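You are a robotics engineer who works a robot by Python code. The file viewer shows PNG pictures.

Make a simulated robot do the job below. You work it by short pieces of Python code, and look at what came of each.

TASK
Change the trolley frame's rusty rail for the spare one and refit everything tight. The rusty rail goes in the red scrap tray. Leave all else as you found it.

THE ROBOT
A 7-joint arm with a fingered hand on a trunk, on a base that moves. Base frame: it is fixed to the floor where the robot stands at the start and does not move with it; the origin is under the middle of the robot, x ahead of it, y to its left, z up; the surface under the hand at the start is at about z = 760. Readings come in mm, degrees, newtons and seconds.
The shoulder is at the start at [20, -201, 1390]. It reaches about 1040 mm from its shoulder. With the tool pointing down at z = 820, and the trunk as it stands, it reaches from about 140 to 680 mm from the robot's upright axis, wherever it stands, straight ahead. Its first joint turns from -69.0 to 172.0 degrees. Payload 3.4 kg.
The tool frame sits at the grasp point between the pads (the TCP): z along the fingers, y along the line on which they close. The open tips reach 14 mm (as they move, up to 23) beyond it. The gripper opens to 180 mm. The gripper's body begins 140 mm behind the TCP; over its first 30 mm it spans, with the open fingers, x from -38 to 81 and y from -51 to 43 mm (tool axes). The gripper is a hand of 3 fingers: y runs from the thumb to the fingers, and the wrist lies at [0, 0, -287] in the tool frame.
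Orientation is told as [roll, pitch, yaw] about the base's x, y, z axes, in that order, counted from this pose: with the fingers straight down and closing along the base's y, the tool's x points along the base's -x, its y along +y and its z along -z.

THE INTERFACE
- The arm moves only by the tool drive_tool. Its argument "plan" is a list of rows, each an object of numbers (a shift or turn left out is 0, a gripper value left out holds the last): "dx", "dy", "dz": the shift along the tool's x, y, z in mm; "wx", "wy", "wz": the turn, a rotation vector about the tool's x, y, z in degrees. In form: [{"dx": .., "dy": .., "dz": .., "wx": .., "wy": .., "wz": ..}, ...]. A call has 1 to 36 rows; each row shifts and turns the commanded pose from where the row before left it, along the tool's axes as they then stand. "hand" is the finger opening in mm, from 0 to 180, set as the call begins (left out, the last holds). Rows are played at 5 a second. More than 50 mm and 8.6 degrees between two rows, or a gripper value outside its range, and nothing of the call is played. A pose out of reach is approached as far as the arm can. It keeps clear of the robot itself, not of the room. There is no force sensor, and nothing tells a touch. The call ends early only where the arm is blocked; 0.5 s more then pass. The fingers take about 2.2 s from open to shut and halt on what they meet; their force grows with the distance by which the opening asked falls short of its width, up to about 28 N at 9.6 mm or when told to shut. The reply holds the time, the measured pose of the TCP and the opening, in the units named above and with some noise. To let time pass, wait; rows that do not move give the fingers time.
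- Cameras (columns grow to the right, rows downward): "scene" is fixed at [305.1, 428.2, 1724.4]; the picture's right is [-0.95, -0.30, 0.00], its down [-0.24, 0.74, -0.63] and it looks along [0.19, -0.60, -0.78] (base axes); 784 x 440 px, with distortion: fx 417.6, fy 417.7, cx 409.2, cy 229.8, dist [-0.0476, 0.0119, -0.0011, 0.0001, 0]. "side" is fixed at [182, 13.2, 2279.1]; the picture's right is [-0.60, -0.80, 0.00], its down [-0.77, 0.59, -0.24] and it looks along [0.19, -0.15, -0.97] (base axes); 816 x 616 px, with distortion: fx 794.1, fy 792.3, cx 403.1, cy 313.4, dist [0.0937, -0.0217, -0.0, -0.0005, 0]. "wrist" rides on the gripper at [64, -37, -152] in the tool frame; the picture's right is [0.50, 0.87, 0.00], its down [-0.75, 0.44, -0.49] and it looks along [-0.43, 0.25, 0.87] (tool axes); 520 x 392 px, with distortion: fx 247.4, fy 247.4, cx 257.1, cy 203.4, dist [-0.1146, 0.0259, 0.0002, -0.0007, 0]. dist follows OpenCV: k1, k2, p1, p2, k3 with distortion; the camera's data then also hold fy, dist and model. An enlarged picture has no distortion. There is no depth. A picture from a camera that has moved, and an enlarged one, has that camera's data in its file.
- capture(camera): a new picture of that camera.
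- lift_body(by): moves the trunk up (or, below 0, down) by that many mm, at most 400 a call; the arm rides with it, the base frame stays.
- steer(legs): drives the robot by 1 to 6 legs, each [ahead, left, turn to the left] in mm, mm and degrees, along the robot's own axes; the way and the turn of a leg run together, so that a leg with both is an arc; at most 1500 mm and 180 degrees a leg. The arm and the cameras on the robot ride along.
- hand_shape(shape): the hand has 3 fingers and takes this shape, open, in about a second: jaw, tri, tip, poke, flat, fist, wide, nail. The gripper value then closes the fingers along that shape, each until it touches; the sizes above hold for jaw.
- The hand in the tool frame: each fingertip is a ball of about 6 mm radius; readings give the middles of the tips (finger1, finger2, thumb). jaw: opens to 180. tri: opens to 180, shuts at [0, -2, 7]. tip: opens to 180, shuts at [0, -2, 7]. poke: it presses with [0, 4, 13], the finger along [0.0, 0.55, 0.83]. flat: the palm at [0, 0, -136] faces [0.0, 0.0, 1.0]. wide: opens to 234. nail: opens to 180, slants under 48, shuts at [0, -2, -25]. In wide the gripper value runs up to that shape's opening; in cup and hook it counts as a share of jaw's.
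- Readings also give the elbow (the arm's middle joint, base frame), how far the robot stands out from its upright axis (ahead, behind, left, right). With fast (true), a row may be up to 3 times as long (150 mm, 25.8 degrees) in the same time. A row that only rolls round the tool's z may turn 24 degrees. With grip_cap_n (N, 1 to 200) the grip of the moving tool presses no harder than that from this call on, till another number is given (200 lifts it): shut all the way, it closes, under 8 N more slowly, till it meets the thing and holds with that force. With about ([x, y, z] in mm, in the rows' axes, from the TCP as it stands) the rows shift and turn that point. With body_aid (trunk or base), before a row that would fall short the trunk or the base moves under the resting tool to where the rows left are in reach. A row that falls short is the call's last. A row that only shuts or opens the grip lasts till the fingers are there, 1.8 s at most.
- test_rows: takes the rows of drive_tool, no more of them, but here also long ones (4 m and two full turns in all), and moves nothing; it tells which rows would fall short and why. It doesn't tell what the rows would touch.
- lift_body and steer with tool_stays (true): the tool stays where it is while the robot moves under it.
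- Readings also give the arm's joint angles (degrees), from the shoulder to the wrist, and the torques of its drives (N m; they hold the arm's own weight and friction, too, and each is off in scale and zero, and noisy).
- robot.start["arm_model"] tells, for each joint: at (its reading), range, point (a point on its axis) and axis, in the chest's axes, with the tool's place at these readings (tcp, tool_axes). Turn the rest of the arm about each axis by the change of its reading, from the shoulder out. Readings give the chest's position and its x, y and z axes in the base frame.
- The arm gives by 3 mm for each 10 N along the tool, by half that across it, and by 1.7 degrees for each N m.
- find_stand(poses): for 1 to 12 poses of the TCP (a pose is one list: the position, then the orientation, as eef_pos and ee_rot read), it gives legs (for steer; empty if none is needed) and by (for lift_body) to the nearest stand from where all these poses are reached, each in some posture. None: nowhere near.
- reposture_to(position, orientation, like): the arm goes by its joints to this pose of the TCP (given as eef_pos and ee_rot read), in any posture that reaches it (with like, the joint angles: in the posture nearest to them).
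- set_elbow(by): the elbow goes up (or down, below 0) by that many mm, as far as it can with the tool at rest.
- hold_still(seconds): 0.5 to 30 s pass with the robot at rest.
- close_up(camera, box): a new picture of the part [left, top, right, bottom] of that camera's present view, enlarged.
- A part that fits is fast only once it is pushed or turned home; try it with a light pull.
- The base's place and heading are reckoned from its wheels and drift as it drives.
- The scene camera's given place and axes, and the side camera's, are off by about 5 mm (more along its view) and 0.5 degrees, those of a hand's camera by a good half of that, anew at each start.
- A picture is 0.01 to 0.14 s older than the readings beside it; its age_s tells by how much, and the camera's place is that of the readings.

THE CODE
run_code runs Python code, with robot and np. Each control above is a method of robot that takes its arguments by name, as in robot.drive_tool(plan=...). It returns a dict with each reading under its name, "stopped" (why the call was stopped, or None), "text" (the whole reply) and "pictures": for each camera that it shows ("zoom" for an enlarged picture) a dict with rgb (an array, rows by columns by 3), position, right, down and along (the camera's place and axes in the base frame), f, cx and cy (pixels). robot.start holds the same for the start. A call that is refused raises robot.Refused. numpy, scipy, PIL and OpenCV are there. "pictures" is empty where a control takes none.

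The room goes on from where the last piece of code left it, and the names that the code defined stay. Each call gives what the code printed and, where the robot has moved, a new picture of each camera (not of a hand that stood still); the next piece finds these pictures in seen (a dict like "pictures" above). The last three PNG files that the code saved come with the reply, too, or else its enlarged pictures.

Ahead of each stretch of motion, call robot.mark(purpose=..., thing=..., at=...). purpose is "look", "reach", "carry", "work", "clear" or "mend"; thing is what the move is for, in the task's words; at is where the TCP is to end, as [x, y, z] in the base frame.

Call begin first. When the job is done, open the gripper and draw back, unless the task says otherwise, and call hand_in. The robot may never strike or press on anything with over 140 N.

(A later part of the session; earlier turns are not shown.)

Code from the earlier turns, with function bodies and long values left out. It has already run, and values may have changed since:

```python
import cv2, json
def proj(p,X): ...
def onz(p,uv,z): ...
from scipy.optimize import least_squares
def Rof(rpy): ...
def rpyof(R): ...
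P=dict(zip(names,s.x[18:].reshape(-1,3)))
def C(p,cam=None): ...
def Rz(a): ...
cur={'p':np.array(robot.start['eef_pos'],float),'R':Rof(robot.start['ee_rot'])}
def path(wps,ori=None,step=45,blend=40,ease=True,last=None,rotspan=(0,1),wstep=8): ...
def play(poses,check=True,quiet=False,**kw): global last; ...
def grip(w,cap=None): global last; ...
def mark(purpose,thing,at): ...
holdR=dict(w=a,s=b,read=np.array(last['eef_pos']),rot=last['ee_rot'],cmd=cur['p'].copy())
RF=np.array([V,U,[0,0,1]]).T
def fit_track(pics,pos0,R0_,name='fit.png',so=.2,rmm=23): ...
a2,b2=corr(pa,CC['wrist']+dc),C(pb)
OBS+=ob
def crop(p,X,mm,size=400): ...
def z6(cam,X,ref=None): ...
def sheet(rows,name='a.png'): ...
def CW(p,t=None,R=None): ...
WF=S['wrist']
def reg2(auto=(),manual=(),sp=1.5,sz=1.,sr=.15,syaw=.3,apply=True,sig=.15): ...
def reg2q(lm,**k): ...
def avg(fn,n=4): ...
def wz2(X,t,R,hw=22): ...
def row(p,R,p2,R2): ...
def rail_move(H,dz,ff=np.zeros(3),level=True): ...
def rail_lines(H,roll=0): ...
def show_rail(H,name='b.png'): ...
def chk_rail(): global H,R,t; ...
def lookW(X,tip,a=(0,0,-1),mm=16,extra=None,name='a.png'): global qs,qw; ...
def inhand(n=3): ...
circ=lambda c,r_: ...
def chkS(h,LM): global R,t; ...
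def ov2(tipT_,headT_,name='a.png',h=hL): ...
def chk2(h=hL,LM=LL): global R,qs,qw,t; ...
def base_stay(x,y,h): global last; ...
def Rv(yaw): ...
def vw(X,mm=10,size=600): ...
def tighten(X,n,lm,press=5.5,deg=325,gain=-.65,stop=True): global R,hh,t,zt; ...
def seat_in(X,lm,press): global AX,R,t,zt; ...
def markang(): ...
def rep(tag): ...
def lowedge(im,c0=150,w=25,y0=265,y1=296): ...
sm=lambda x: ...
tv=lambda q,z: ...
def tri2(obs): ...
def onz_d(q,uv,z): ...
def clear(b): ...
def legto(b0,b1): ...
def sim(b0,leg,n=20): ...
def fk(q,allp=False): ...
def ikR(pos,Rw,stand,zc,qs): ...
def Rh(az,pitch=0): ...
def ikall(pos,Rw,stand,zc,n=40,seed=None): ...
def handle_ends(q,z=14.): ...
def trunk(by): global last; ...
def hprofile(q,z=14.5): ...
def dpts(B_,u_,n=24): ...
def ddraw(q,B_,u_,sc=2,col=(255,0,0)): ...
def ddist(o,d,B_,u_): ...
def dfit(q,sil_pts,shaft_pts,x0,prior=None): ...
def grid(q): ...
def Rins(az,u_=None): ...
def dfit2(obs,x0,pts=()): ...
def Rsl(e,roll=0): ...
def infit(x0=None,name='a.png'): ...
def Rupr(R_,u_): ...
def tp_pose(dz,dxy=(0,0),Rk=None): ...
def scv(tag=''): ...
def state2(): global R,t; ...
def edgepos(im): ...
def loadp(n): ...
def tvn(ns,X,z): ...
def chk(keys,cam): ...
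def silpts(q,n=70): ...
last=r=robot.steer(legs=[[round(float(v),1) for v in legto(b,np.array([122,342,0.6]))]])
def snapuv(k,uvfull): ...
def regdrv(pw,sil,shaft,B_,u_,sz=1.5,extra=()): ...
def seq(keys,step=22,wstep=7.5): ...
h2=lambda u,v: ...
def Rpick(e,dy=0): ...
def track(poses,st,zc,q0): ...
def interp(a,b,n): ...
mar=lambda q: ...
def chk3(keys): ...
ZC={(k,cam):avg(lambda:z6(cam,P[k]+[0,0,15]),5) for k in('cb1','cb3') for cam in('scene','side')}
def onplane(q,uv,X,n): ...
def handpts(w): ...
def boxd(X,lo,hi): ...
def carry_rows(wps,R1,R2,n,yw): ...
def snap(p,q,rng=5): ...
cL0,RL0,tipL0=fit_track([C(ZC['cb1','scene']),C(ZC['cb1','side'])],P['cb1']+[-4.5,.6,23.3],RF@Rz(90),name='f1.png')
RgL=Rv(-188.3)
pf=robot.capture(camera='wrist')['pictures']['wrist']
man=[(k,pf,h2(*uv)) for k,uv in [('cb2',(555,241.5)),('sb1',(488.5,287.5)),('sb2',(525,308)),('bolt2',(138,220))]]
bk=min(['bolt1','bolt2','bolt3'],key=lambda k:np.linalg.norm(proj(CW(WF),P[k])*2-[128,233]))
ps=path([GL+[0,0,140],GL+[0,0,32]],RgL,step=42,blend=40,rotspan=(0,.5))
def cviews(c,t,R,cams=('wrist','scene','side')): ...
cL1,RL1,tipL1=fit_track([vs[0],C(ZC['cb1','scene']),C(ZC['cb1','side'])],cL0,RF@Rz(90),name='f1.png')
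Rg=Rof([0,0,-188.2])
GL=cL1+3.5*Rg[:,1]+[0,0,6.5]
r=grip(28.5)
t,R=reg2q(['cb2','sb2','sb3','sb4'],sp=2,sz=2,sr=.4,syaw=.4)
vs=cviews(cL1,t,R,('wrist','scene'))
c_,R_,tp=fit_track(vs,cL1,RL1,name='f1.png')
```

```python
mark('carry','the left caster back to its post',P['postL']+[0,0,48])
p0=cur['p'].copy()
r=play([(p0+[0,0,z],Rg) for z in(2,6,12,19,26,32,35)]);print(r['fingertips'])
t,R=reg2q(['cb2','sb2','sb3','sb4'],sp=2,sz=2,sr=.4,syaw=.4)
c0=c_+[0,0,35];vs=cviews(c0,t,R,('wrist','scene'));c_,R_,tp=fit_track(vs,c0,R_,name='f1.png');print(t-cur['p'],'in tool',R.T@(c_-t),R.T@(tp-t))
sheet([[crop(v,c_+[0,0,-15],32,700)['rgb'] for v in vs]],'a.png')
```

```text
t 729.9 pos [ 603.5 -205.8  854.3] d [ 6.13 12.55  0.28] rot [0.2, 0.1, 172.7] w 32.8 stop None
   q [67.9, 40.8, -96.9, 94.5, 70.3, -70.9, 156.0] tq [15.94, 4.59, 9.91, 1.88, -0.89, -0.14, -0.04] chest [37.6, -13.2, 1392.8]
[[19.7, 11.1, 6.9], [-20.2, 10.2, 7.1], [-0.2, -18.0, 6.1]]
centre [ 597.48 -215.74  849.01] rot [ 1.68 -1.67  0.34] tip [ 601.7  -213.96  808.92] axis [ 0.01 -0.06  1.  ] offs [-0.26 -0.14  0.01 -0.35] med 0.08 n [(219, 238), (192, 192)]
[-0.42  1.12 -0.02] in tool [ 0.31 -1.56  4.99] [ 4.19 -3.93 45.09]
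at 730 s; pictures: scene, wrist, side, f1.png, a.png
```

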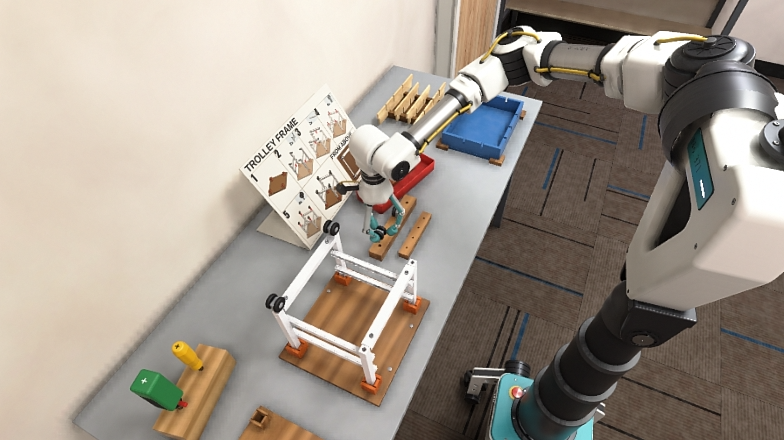

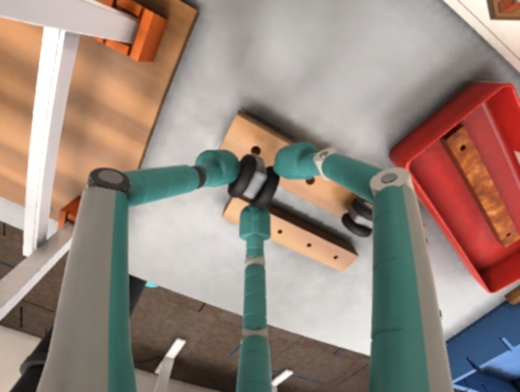

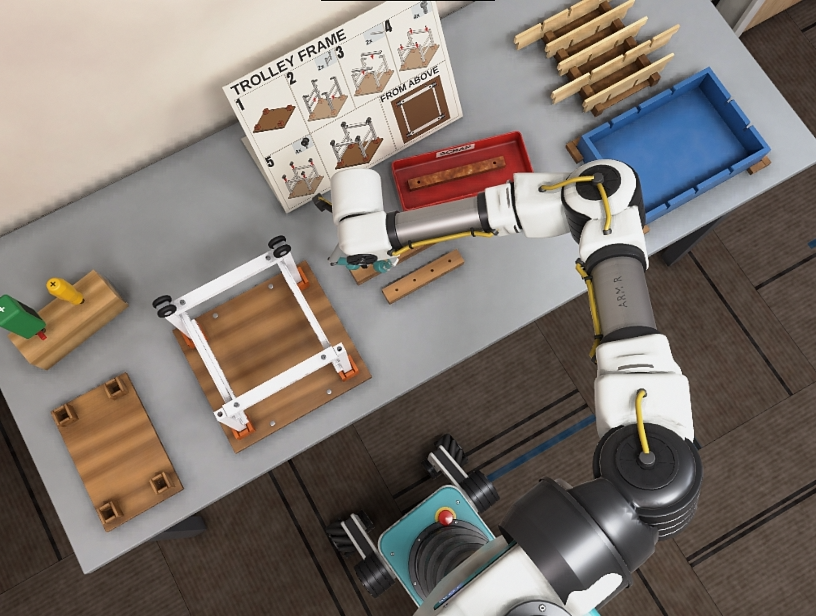

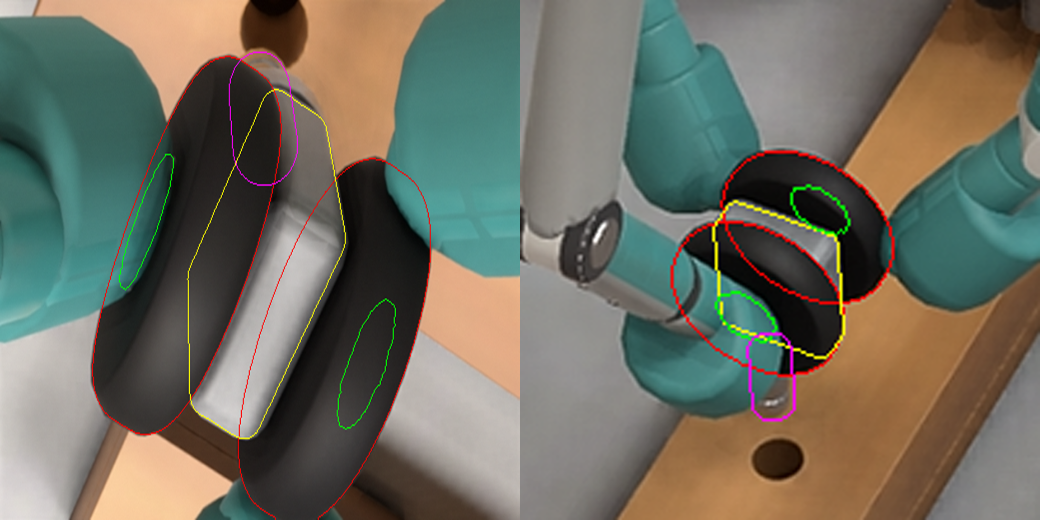

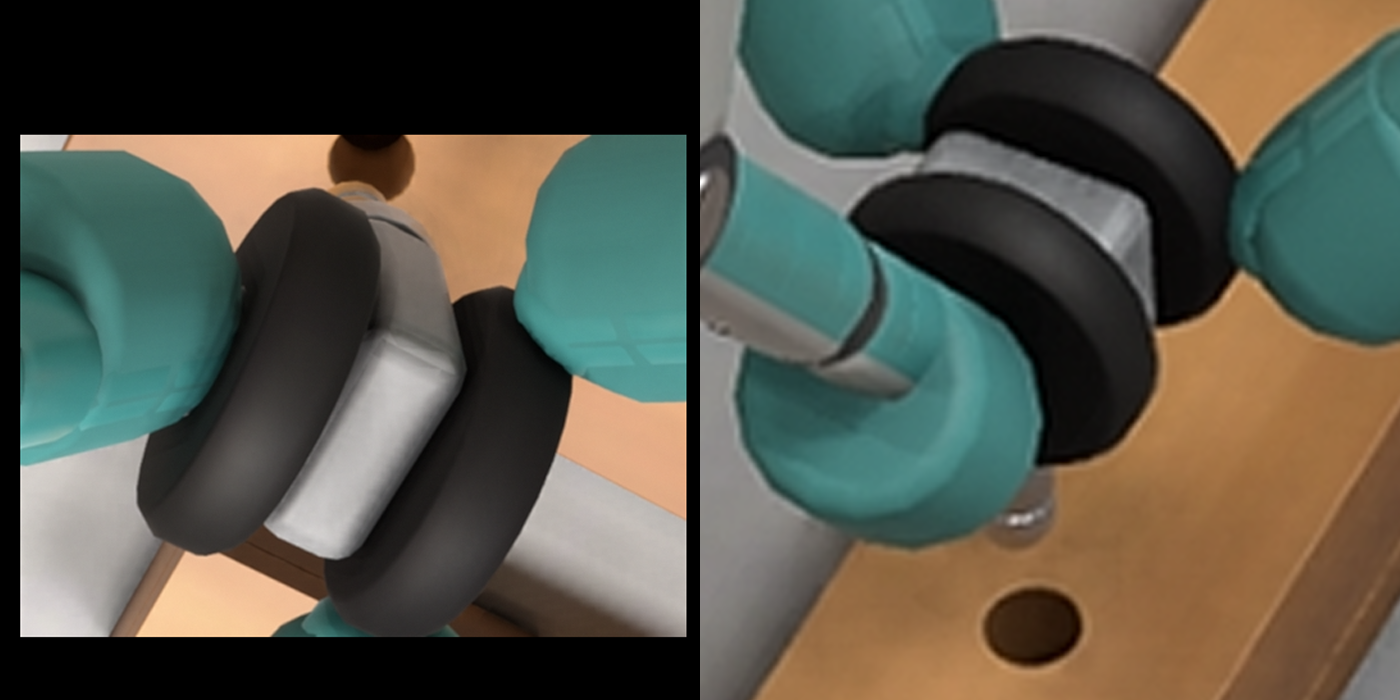

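```python
cur['p']=t.copy();cur['R']=R.copy();Rih=R.T@R_;tipH=R.T@(tp-t);cH=R.T@(c_-t)
Rw=RF@Rz(180)@Rih.T;PL=P['postL'];T7=PL+[0,0,8]-Rw@tipH;print(rpyof(Rw),T7)
ps=path([[590,-215,1030],[520,-60,1080],T7+[0,-5,50],T7],Rw,step=36,blend=[90,70,25],rotspan=(.1,.85),wstep=7)
print([(p_+R__@tipH).round().tolist() for p_,R__ in ps])
r=play(ps);print(r['fingertips'])
LML=['postR','bolt1','bolt2','bolt3','cb2','cb4','sb1','sb2','sb3']
t,R=reg2(LML,sp=4,sz=3,sr=.5,syaw=.6,apply=False);print(t-cur['p'])
c0=t+R@cH;vs=cviews(c0,t,R);c_,R_,tp=fit_track(vs[:2],c0,R@Rih,name='f1.png');print('in tool',R.T@(c_-t),R.T@(tp-t),'tip-hole',tp-PL)
sheet([[crop(v,PL+[0,0,22],30,640)['rgb'] for v in vs]],'a.png')
```

```text
[  3.34   0.88 -97.86] [ 489.87  147.11 1026.25]
[[601.0, -214.0, 822.0], [600.0, -213.0, 847.0], [599.0, -213.0, 880.0], [597.0, -211.0, 912.0], [593.0, -205.0, 943.0], [585.0, -190.0, 971.0], [575.0, -169.0, 992.0], [562.0, -142.0, 1006.0], [549.0, -114.0, 1016.0], [537.0, -85.0, 1024.0], [527.0, -55.0, 1029.0], [518.0, -24.0, 1033.0], [512.0, 7.0, 1034.0], [506.0, 39.0, 1033.0], [501.0, 71.0, 1033.0], [496.0, 102.0, 1032.0], [491.0, 134.0, 1030.0], [489.0, 149.0, 1008.0], [489.0, 151.0, 990.0], [489.0, 152.0, 981.0]]
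t 734.6 pos [ 491.8  156.1 1026.1] d [ 1.93  8.99 -0.15] rot [3.0, 1.0, -96.9] w 32.3 stop None
   q [83.6, 5.7, -96.2, 104.6, 78.7, -85.1, 107.4] tq [15.29, -1.6, 10.43, 0.81, -1.24, 0.06, 0.03] chest [37.9, -9.5, 1393.0]
[[19.7, 11.1, 6.9], [-20.4, 12.2, 5.9], [-0.2, -18.0, 6.1]]
bad bolt1 0.64
reg [ 1.58 -0.61 -0.1   0.13  0.31  0.05] res [-0.01 -0.07  0.24 -0.15  0.04  0.12 -0.2   0.07  0.2  -0.14 -0.08  0.1  -0.18  0.12  0.01 -0.04] -> [ 491.45  146.5  1026.15] [  3.01   0.96 -97.81]
[ 1.58 -0.61 -0.1 ]
centre [ 491.29  146.38 1019.63] rot [-2.69 -1.48 -0.99] tip [490.97 152.92 979.81] axis [ 0.02 -0.05  1.  ] offs [-0.2   0.05 -0.19  0.05] med 0.12 n [(232, 255), (96, 267)]
in tool [-0.26 -0.48  6.5 ] [ 5.51 -3.79 46.29] tip-hole [1.72 0.79 6.74]
at 735 s; pictures: scene, wrist, side, f1.png, a.png
```

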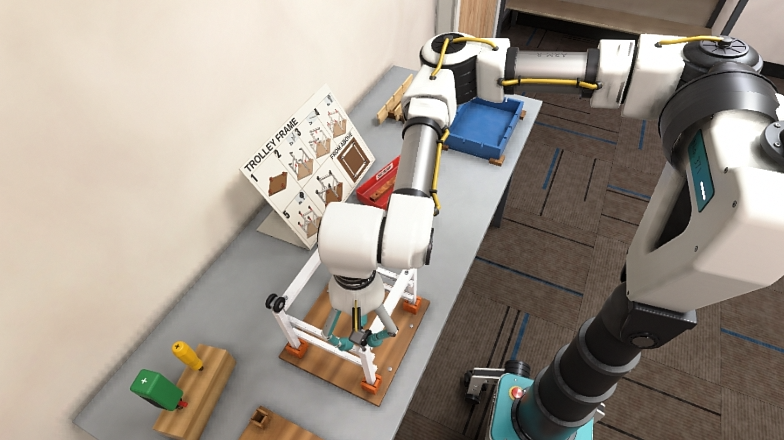

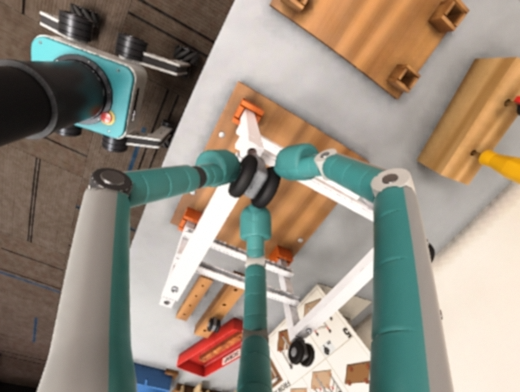

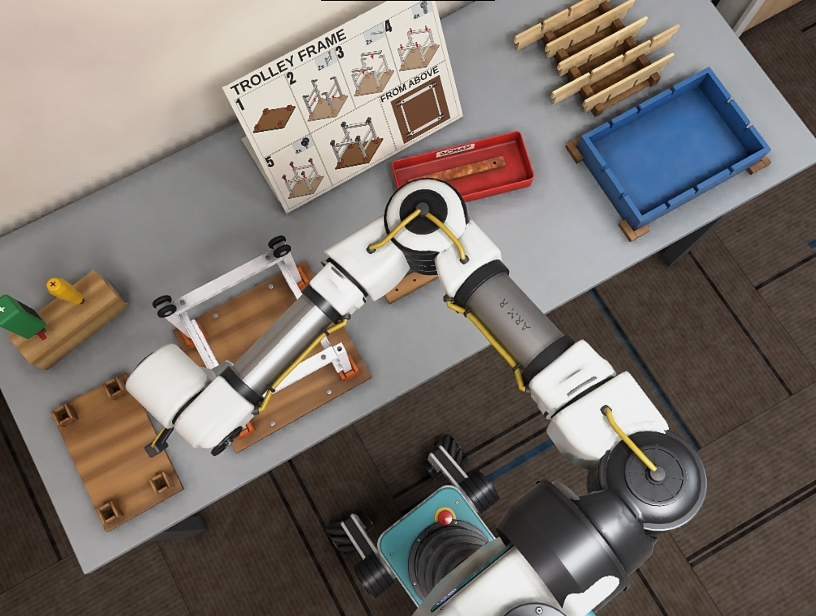

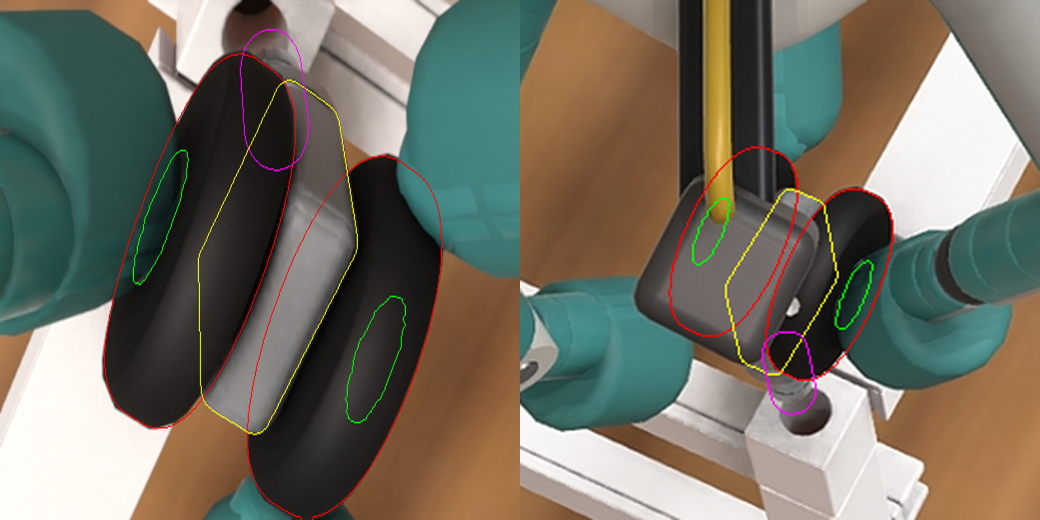

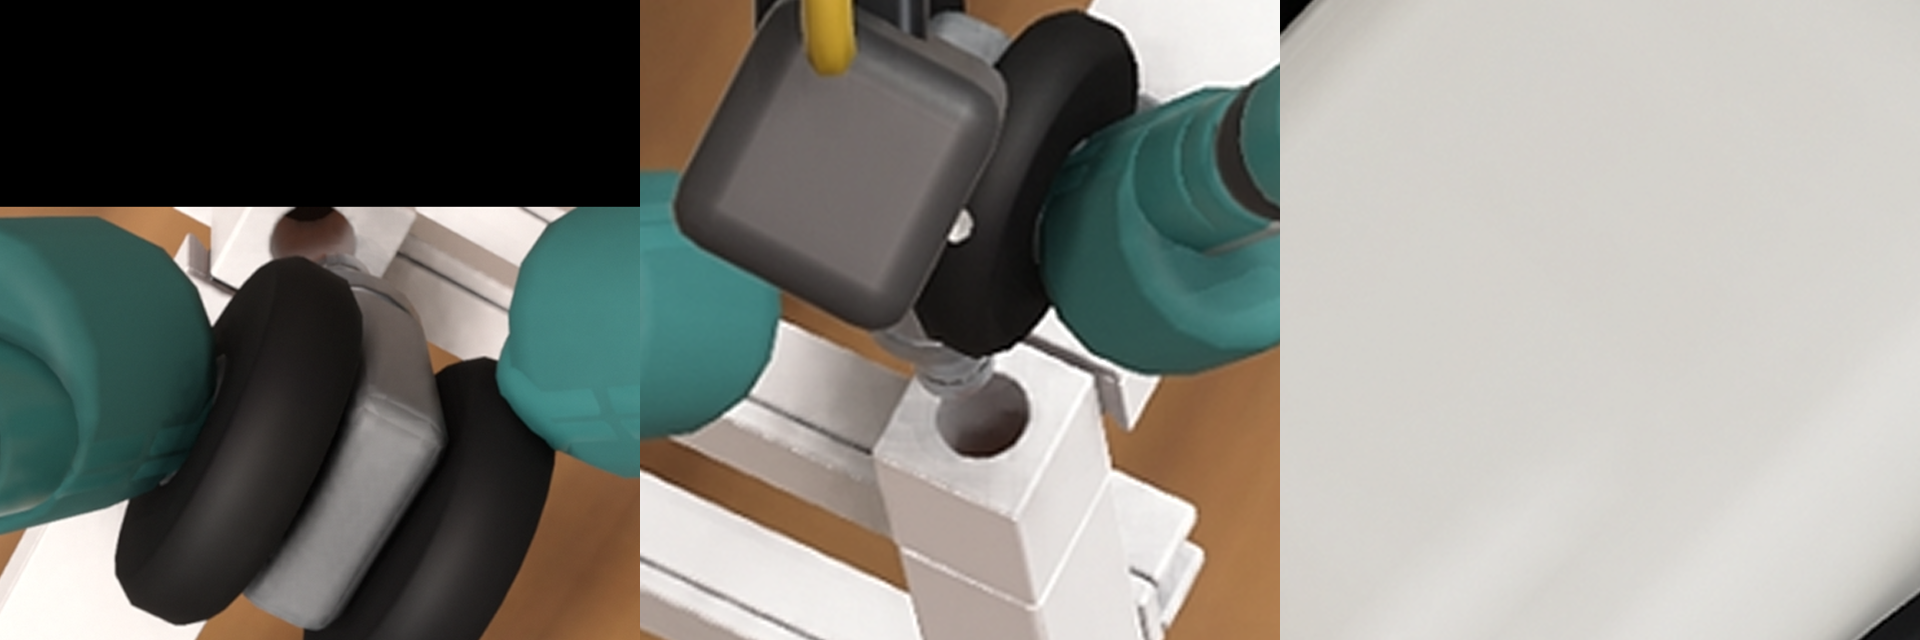

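```python
def stemviews(t,R,PL,dz=8,mm=12,size=800):
    X=PL+[0,0,dz];w=CW(avg(lambda:wz2(X,t,R,22),4),t,R);s=C(avg(lambda:z6('scene',X),8));return [crop(w,X,mm,size),crop(s,X,mm,size)]
def ring(q,im,c,n,r,col):
    a=np.cross(n,[1,0,0.]);a/=np.linalg.norm(a);b=np.cross(n,a);th=np.linspace(0,2*np.pi,60);cv2.polylines(im,[(proj(q,c+r*(np.outer(np.cos(th),a)+np.outer(np.sin(th),b)))*8).round().astype(np.int32)],True,col,1,cv2.LINE_AA,3)
sv=stemviews(t,R,PL);sheet([[q['rgb'] for q in sv]],'a.png')
ims=[]
for q in sv:
    im=q['rgb'].copy();ring(q,im,PL,np.array([0,0,1.]),4.5,(255,0,0));tpn=t+R@tipH;n=(R@Rih)[:,2]
    for h in(1.2,16.8): ring(q,im,tpn+n*h,n,4,(0,255,0))
    ims.append(im)
sheet([ims],'b.png');print(t+R@tipH-PL)
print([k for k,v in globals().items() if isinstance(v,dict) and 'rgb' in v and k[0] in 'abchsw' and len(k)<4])
```

```text
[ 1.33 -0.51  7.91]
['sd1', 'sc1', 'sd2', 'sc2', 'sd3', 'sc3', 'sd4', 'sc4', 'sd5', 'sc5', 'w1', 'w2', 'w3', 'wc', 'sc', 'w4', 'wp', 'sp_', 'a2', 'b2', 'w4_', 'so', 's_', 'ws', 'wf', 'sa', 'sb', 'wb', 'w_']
at 735 s; pictures: a.png, b.png
```

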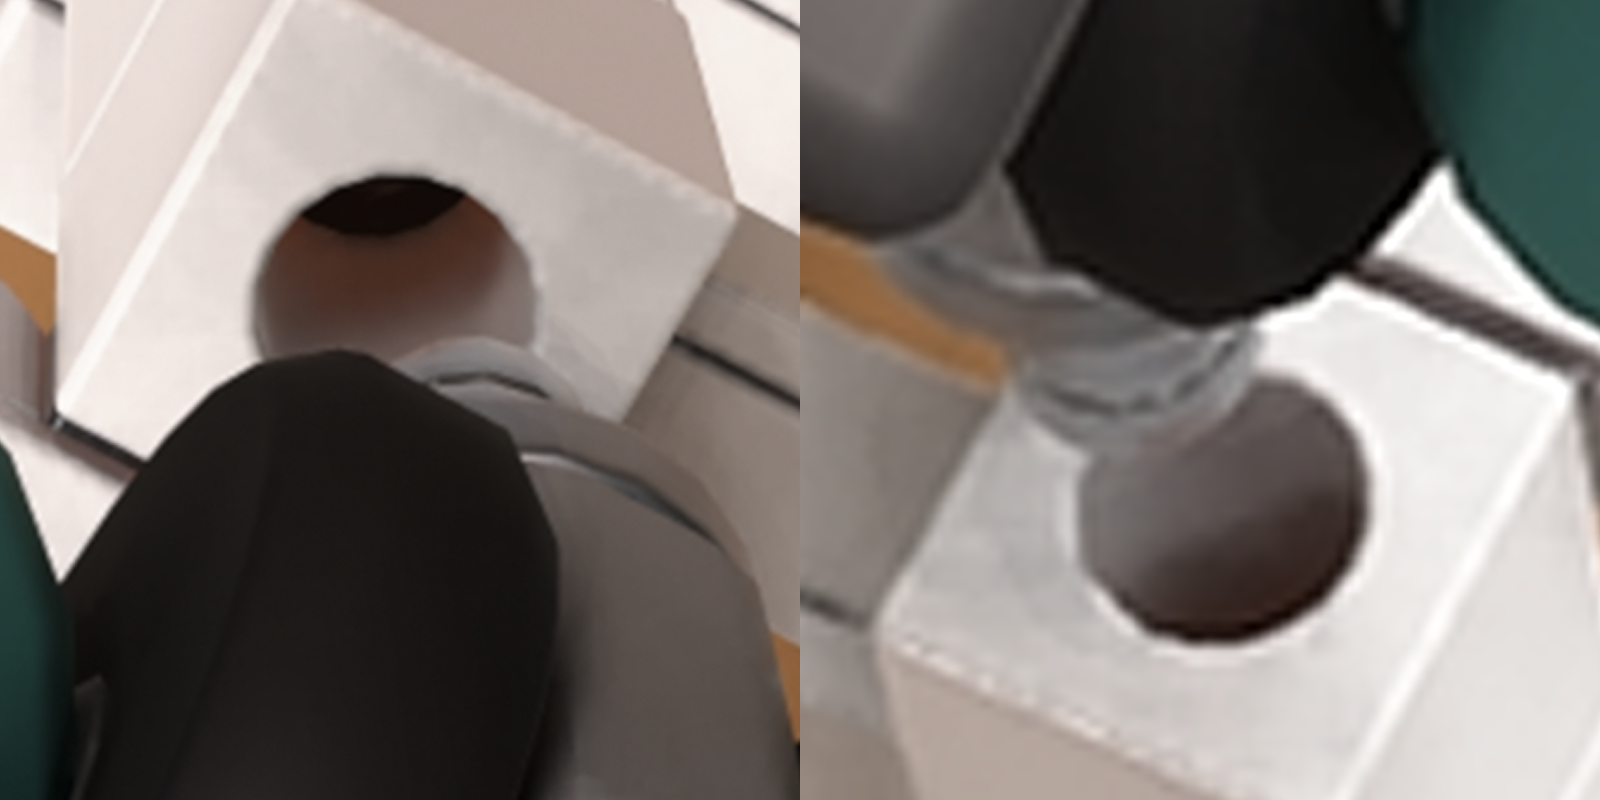

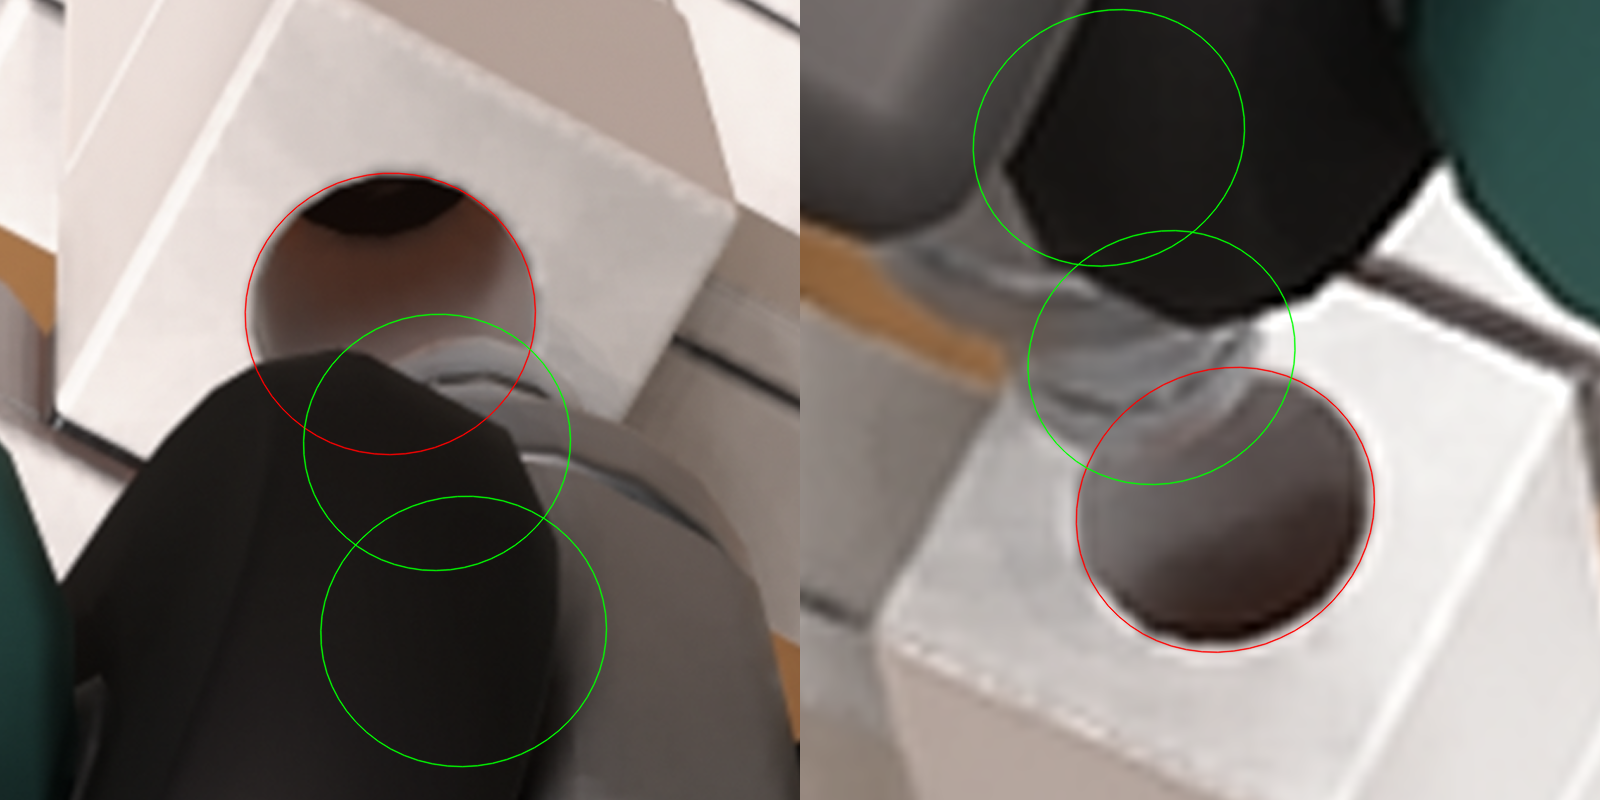

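```python
ims=[]
for q in (a2,b2,holdR['w'],holdR['s']):
    print(q['rgb'].shape,q['position']);ims.append(cv2.resize(q['rgb'],(900,int(900*q['rgb'].shape[0]/q['rgb'].shape[1]))))
sheet([ims[:2],ims[2:]],'a.png')
print([(k,p['cam'],p['rgb'].shape) for k,p,uv in OBS if k=='postL'])
sheet([[cv2.resize(p['rgb'],(900,int(900*p['rgb'].shape[0]/p['rgb'].shape[1]))) for k,p,uv in OBS if k=='postL'][:2]],'b.png')
```

```text
(784, 1040, 3) [ 466.9   214.69 1191.56]
(576, 1019, 3) [ 305.79  431.63 1726.4 ]
(784, 1040, 3) [ 390.7  -92.9 1198.3]
(576, 1019, 3) [ 305.1  428.2 1724.4]
Traceback (most recent call last):
  File "code396", line 4, in <module>
    sheet([ims[:2],ims[2:]],'a.png')
    ~~~~~^^^^^^^^^^^^^^^^^^^^^^^^^^^
  File "code57", line 15, in sheet
    def sheet(rows,name='a.png'): Image.fromarray(np.vstack([np.hstack(r) for r in rows])).save(name)
                                                             ~~~~~~~~~^^^
ValueError: all the input array dimensions except for the concatenation axis must match exactly, but along dimension 0, the array at index 0 has size 678 and the array at index 1 has size 508
at 735 s; pictures: none, as the robot has not moved
```

```python
sheet([[ims[0],ims[2]],[ims[1],ims[3]]],'a.png')
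```

```text
at 735 s; pictures: a.png
```

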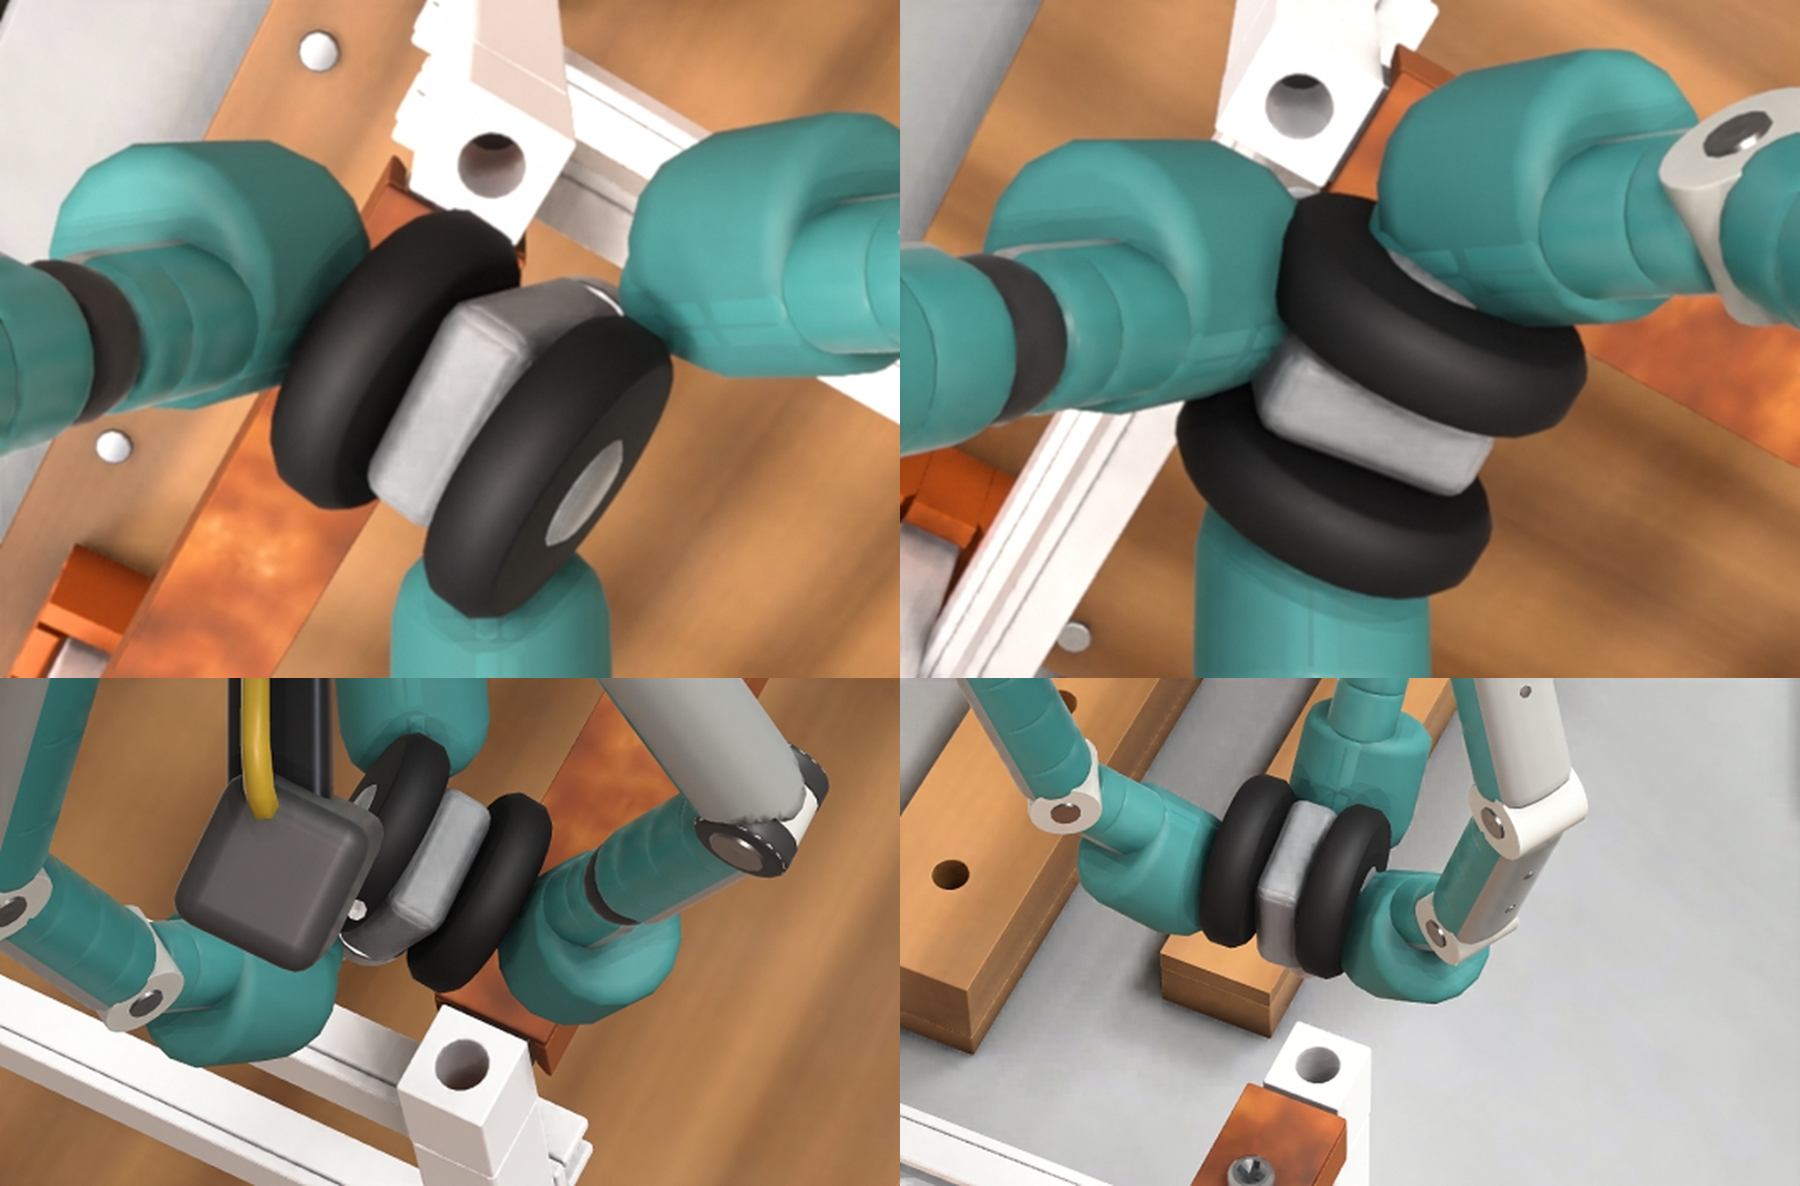

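```python
def circ(q,pts,z,r=None):
    Q=np.array([onz(q,np.array(u,float),z) for u in pts])[:,:2]
    s=least_squares(lambda x:np.linalg.norm(Q-x[:2],axis=1)-(r or x[2]),np.r_[PL[:2]+[1,-1],4.]);return (s.x[:2]-PL[:2]).round(2),round(r or s.x[2],2),np.abs(s.fun).max().round(2)
tw=[(400,362),(420,351),(445,341),(478,336),(510,342),(535,354),(560,376),(580,402)]
ts_=[(220,405),(250,435),(285,452),(320,458),(370,448),(415,423),(445,385),(458,345)]
for z in(981,982,983):
    print(z,'wrist',circ(sv[0],tw,z),circ(sv[0],tw,z,3.7),'scene',circ(sv[1],ts_,z),circ(sv[1],ts_,z,3.7))
cw_=[(470,405),(530,402),(580,409),(640,433),(700,480),(735,540)];cs_=[(75,243),(95,283),(135,318),(185,340),(215,347)]
for z in(996,997,998): print(z,'collar wrist',circ(sv[0],cw_,z),circ(sv[0],cw_,z,7),'scene',circ(sv[1],cs_,z,7))
print(circ(sv[0],[(253,300),(275,235),(330,188),(390,175),(455,186),(510,228),(537,295)],PL[2]),circ(sv[1],[(280,510),(305,585),(360,632),(420,642),(500,615),(555,555),(568,490),(540,415),(490,378)],PL[2]))
c_,R_,tp=fit_track(vs[:1],t+R@cH,R@Rih,name='f1.png',so=.05);print('in tool',R.T@(c_-t),R.T@(tp-t),'tip-hole',tp-PL)
```

```text
981 wrist (array([ 2.63, -0.71]), np.float64(3.51), np.float64(0.04)) (array([ 2.66, -0.92]), 3.7, np.float64(0.06)) scene (array([ 2.73, -1.29]), np.float64(3.86), np.float64(0.03)) (array([ 2.62, -1.11]), 3.7, np.float64(0.11))
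982 wrist (array([ 2.45, -0.4 ]), np.float64(3.5), np.float64(0.04)) (array([ 2.49, -0.64]), 3.7, np.float64(0.07)) scene (array([ 2.48, -0.91]), np.float64(3.86), np.float64(0.03)) (array([ 2.37, -0.74]), 3.7, np.float64(0.11))
983 wrist (array([ 2.28, -0.09]), np.float64(3.48), np.float64(0.04)) (array([ 2.32, -0.35]), 3.7, np.float64(0.07)) scene (array([ 2.23, -0.53]), np.float64(3.85), np.float64(0.03)) (array([ 2.12, -0.37]), 3.7, np.float64(0.1))
996 collar wrist (array([ 3.08, -0.62]), np.float64(6.75), np.float64(0.04)) (array([ 3.05, -0.89]), 7, np.float64(0.05)) scene (array([ 2.65, -1.2 ]), 7, np.float64(0.1))
997 collar wrist (array([ 2.89, -0.28]), np.float64(6.71), np.float64(0.04)) (array([ 2.85, -0.6 ]), 7, np.float64(0.06)) scene (array([ 2.39, -0.82]), 7, np.float64(0.11))
998 collar wrist (array([2.7 , 0.05]), np.float64(6.67), np.float64(0.04)) (array([ 2.66, -0.31]), 7, np.float64(0.06)) scene (array([ 2.13, -0.45]), 7, np.float64(0.11))
(array([0.12, 0.06]), np.float64(4.45), np.float64(0.05)) (array([ 0.05, -0.08]), np.float64(4.34), np.float64(0.06))
centre [ 491.49  146.4  1019.41] rot [ 0.92 -2.01 -1.26] tip [490.46 150.5  979.28] axis [0.04 0.01 1.  ] offs [0. 0.] med 0.12 n [(232, 255)]
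in tool [-0.21 -0.3   6.73] [ 3.04 -3.99 46.78] tip-hole [ 1.21 -1.63  6.2 ]
at 735 s; pictures: f1.png
```

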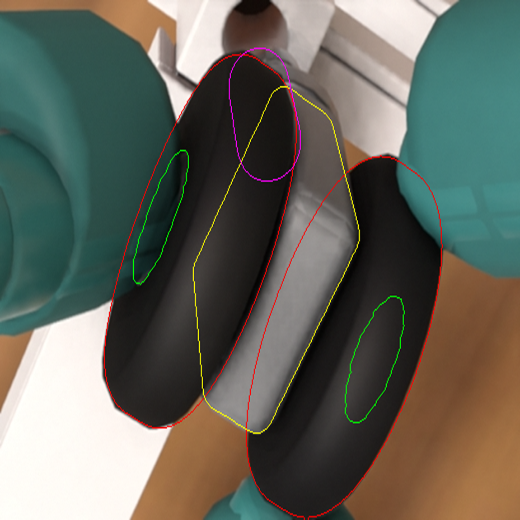

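```python
off=t-cur['p'];p0=cur['p'].copy();Rw=cur['R']
r=play([(p0+[-1.4,.4,-2],Rw),(p0+[-2.4,.65,-4.5],Rw),(p0+[-2.4,.65,-6.3],Rw)]);print(r['fingertips'])
LML=['postR','bolt2','bolt3','cb2','cb4','sb1','sb2','sb3']
t,R=reg2q(LML,sp=3,sz=3,sr=.5,syaw=.6);print(t-cur['p'],off)
sv=stemviews(t,R,PL,dz=4);ims=[]
for q in sv:
    im=q['rgb'].copy();ring(q,im,PL,np.array([0,0,1.]),4.4,(255,0,0));ring(q,im,PL+[0,0,2.7],np.array([0,0,1.]),3.7,(0,255,0));ring(q,im,PL+[0,0,17.7],np.array([0,0,1.]),6.8,(0,255,255));ims.append(im)
sheet([[q['rgb'] for q in sv],ims],'a.png')
```

```text
t 735.9 pos [ 488.3  157.2 1020.9] d [0.83 9.44 0.95] rot [3.0, 1.0, -96.9] w 31.5 stop None
   q [83.0, 5.5, -96.6, 104.7, 78.0, -84.8, 107.8] tq [15.42, -0.57, 10.62, 0.7, -1.12, -0.05, -0.01] chest [37.9, -9.7, 1393.0]
[[19.7, 11.1, 6.9], [-20.4, 12.2, 5.9], [0.1, -19.2, 6.4]]
[ 0.9  -0.17  0.28] [ 1.58 -0.61 -0.1 ]
at 736 s; pictures: scene, wrist, side, a.png
```

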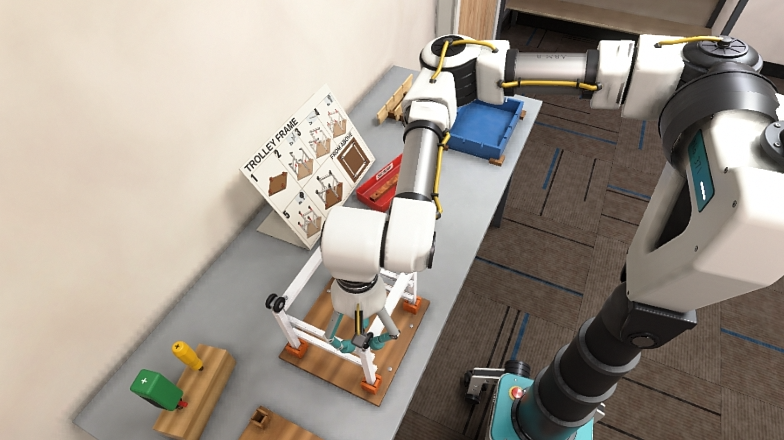

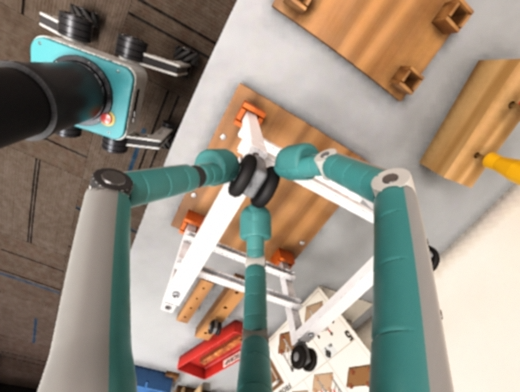

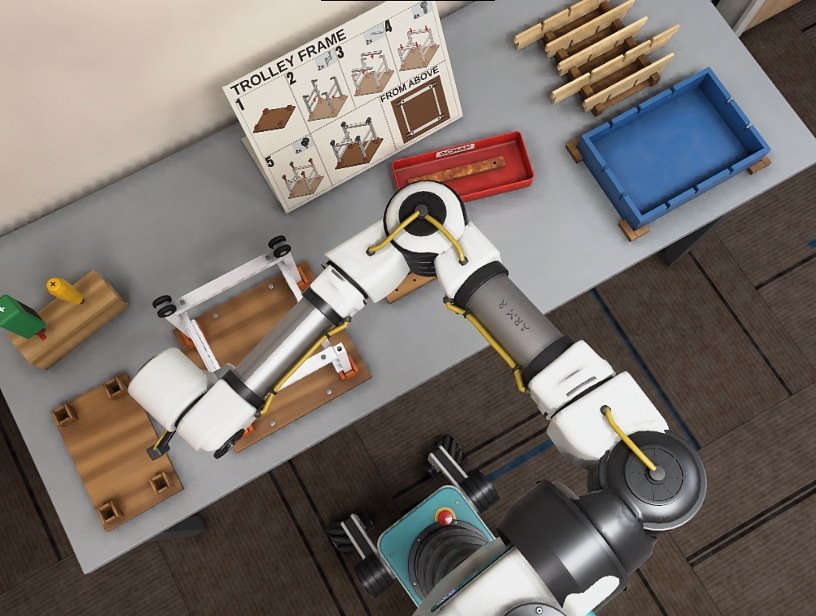

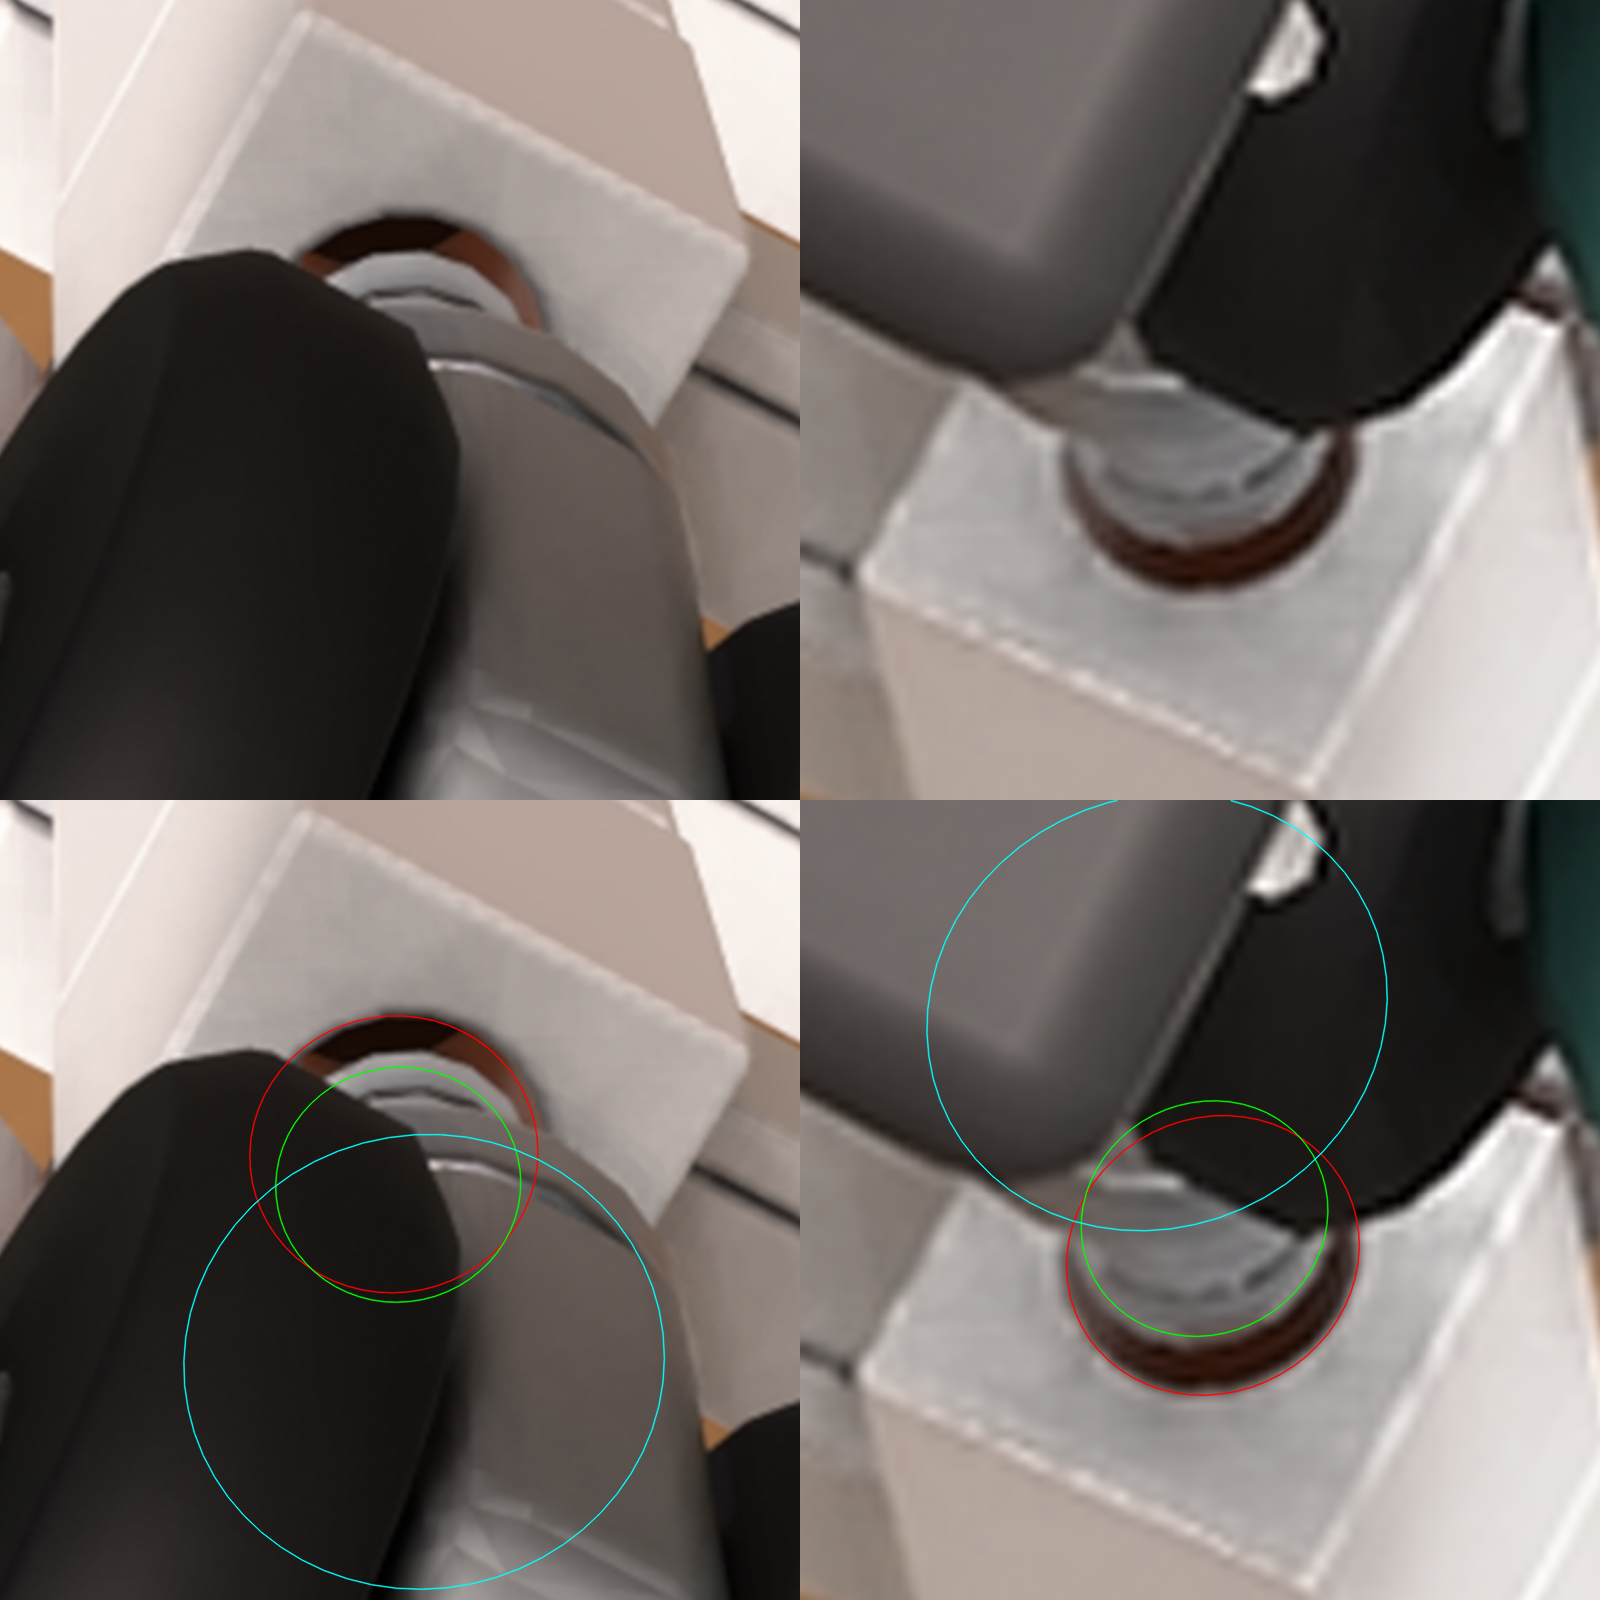

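```python
mark('work','press the left caster home in its post',cur['p']-[0,0,21])
p0=cur['p'].copy()
r=play([(p0+[.1,-.15,z],Rw) for z in(-1,-2.5,-4.5,-7,-9.5,-11.5)]);print(r['fingertips'])
t,R=reg2q(LML,sp=3,sz=3,sr=.5,syaw=.6);print(t,t-cur['p'])
vs=cviews(t+R@cH,t,R,('wrist','scene'));c_,R_,tp=fit_track(vs[:1],t+R@cH,R@Rih,name='f1.png',so=.05);print('in tool',R.T@(c_-t))
sheet([[crop(v,PL+[0,0,15],28,700)['rgb'] for v in vs]],'a.png')
```

```text
t 737.8 pos [ 489.5  158.5 1009.7] d [ 1.93 10.89  1.25] rot [3.0, 1.0, -96.9] w 32.4 stop None
   q [82.1, 5.3, -97.4, 104.1, 76.9, -84.1, 107.6] tq [15.32, -0.71, 10.38, 1.12, -1.21, 0.06, 0.02] chest [37.9, -9.7, 1393.0]
[[19.4, 11.0, 6.1], [-18.6, 12.1, 5.6], [0.6, -17.5, 6.1]]
[ 488.85  148.17 1008.44] [ 1.28  0.55 -0.  ]
centre [ 488.92  148.   1001.56] rot [ 0.84 -1.73 -1.13] tip [488.08 152.15 961.44] axis [0.04 0.01 1.  ] offs [ 0. -0.] med 0.12 n [(229, 252)]
in tool [-0.27 -0.27  6.87]
at 738 s; pictures: scene, wrist, side, f1.png, a.png
```

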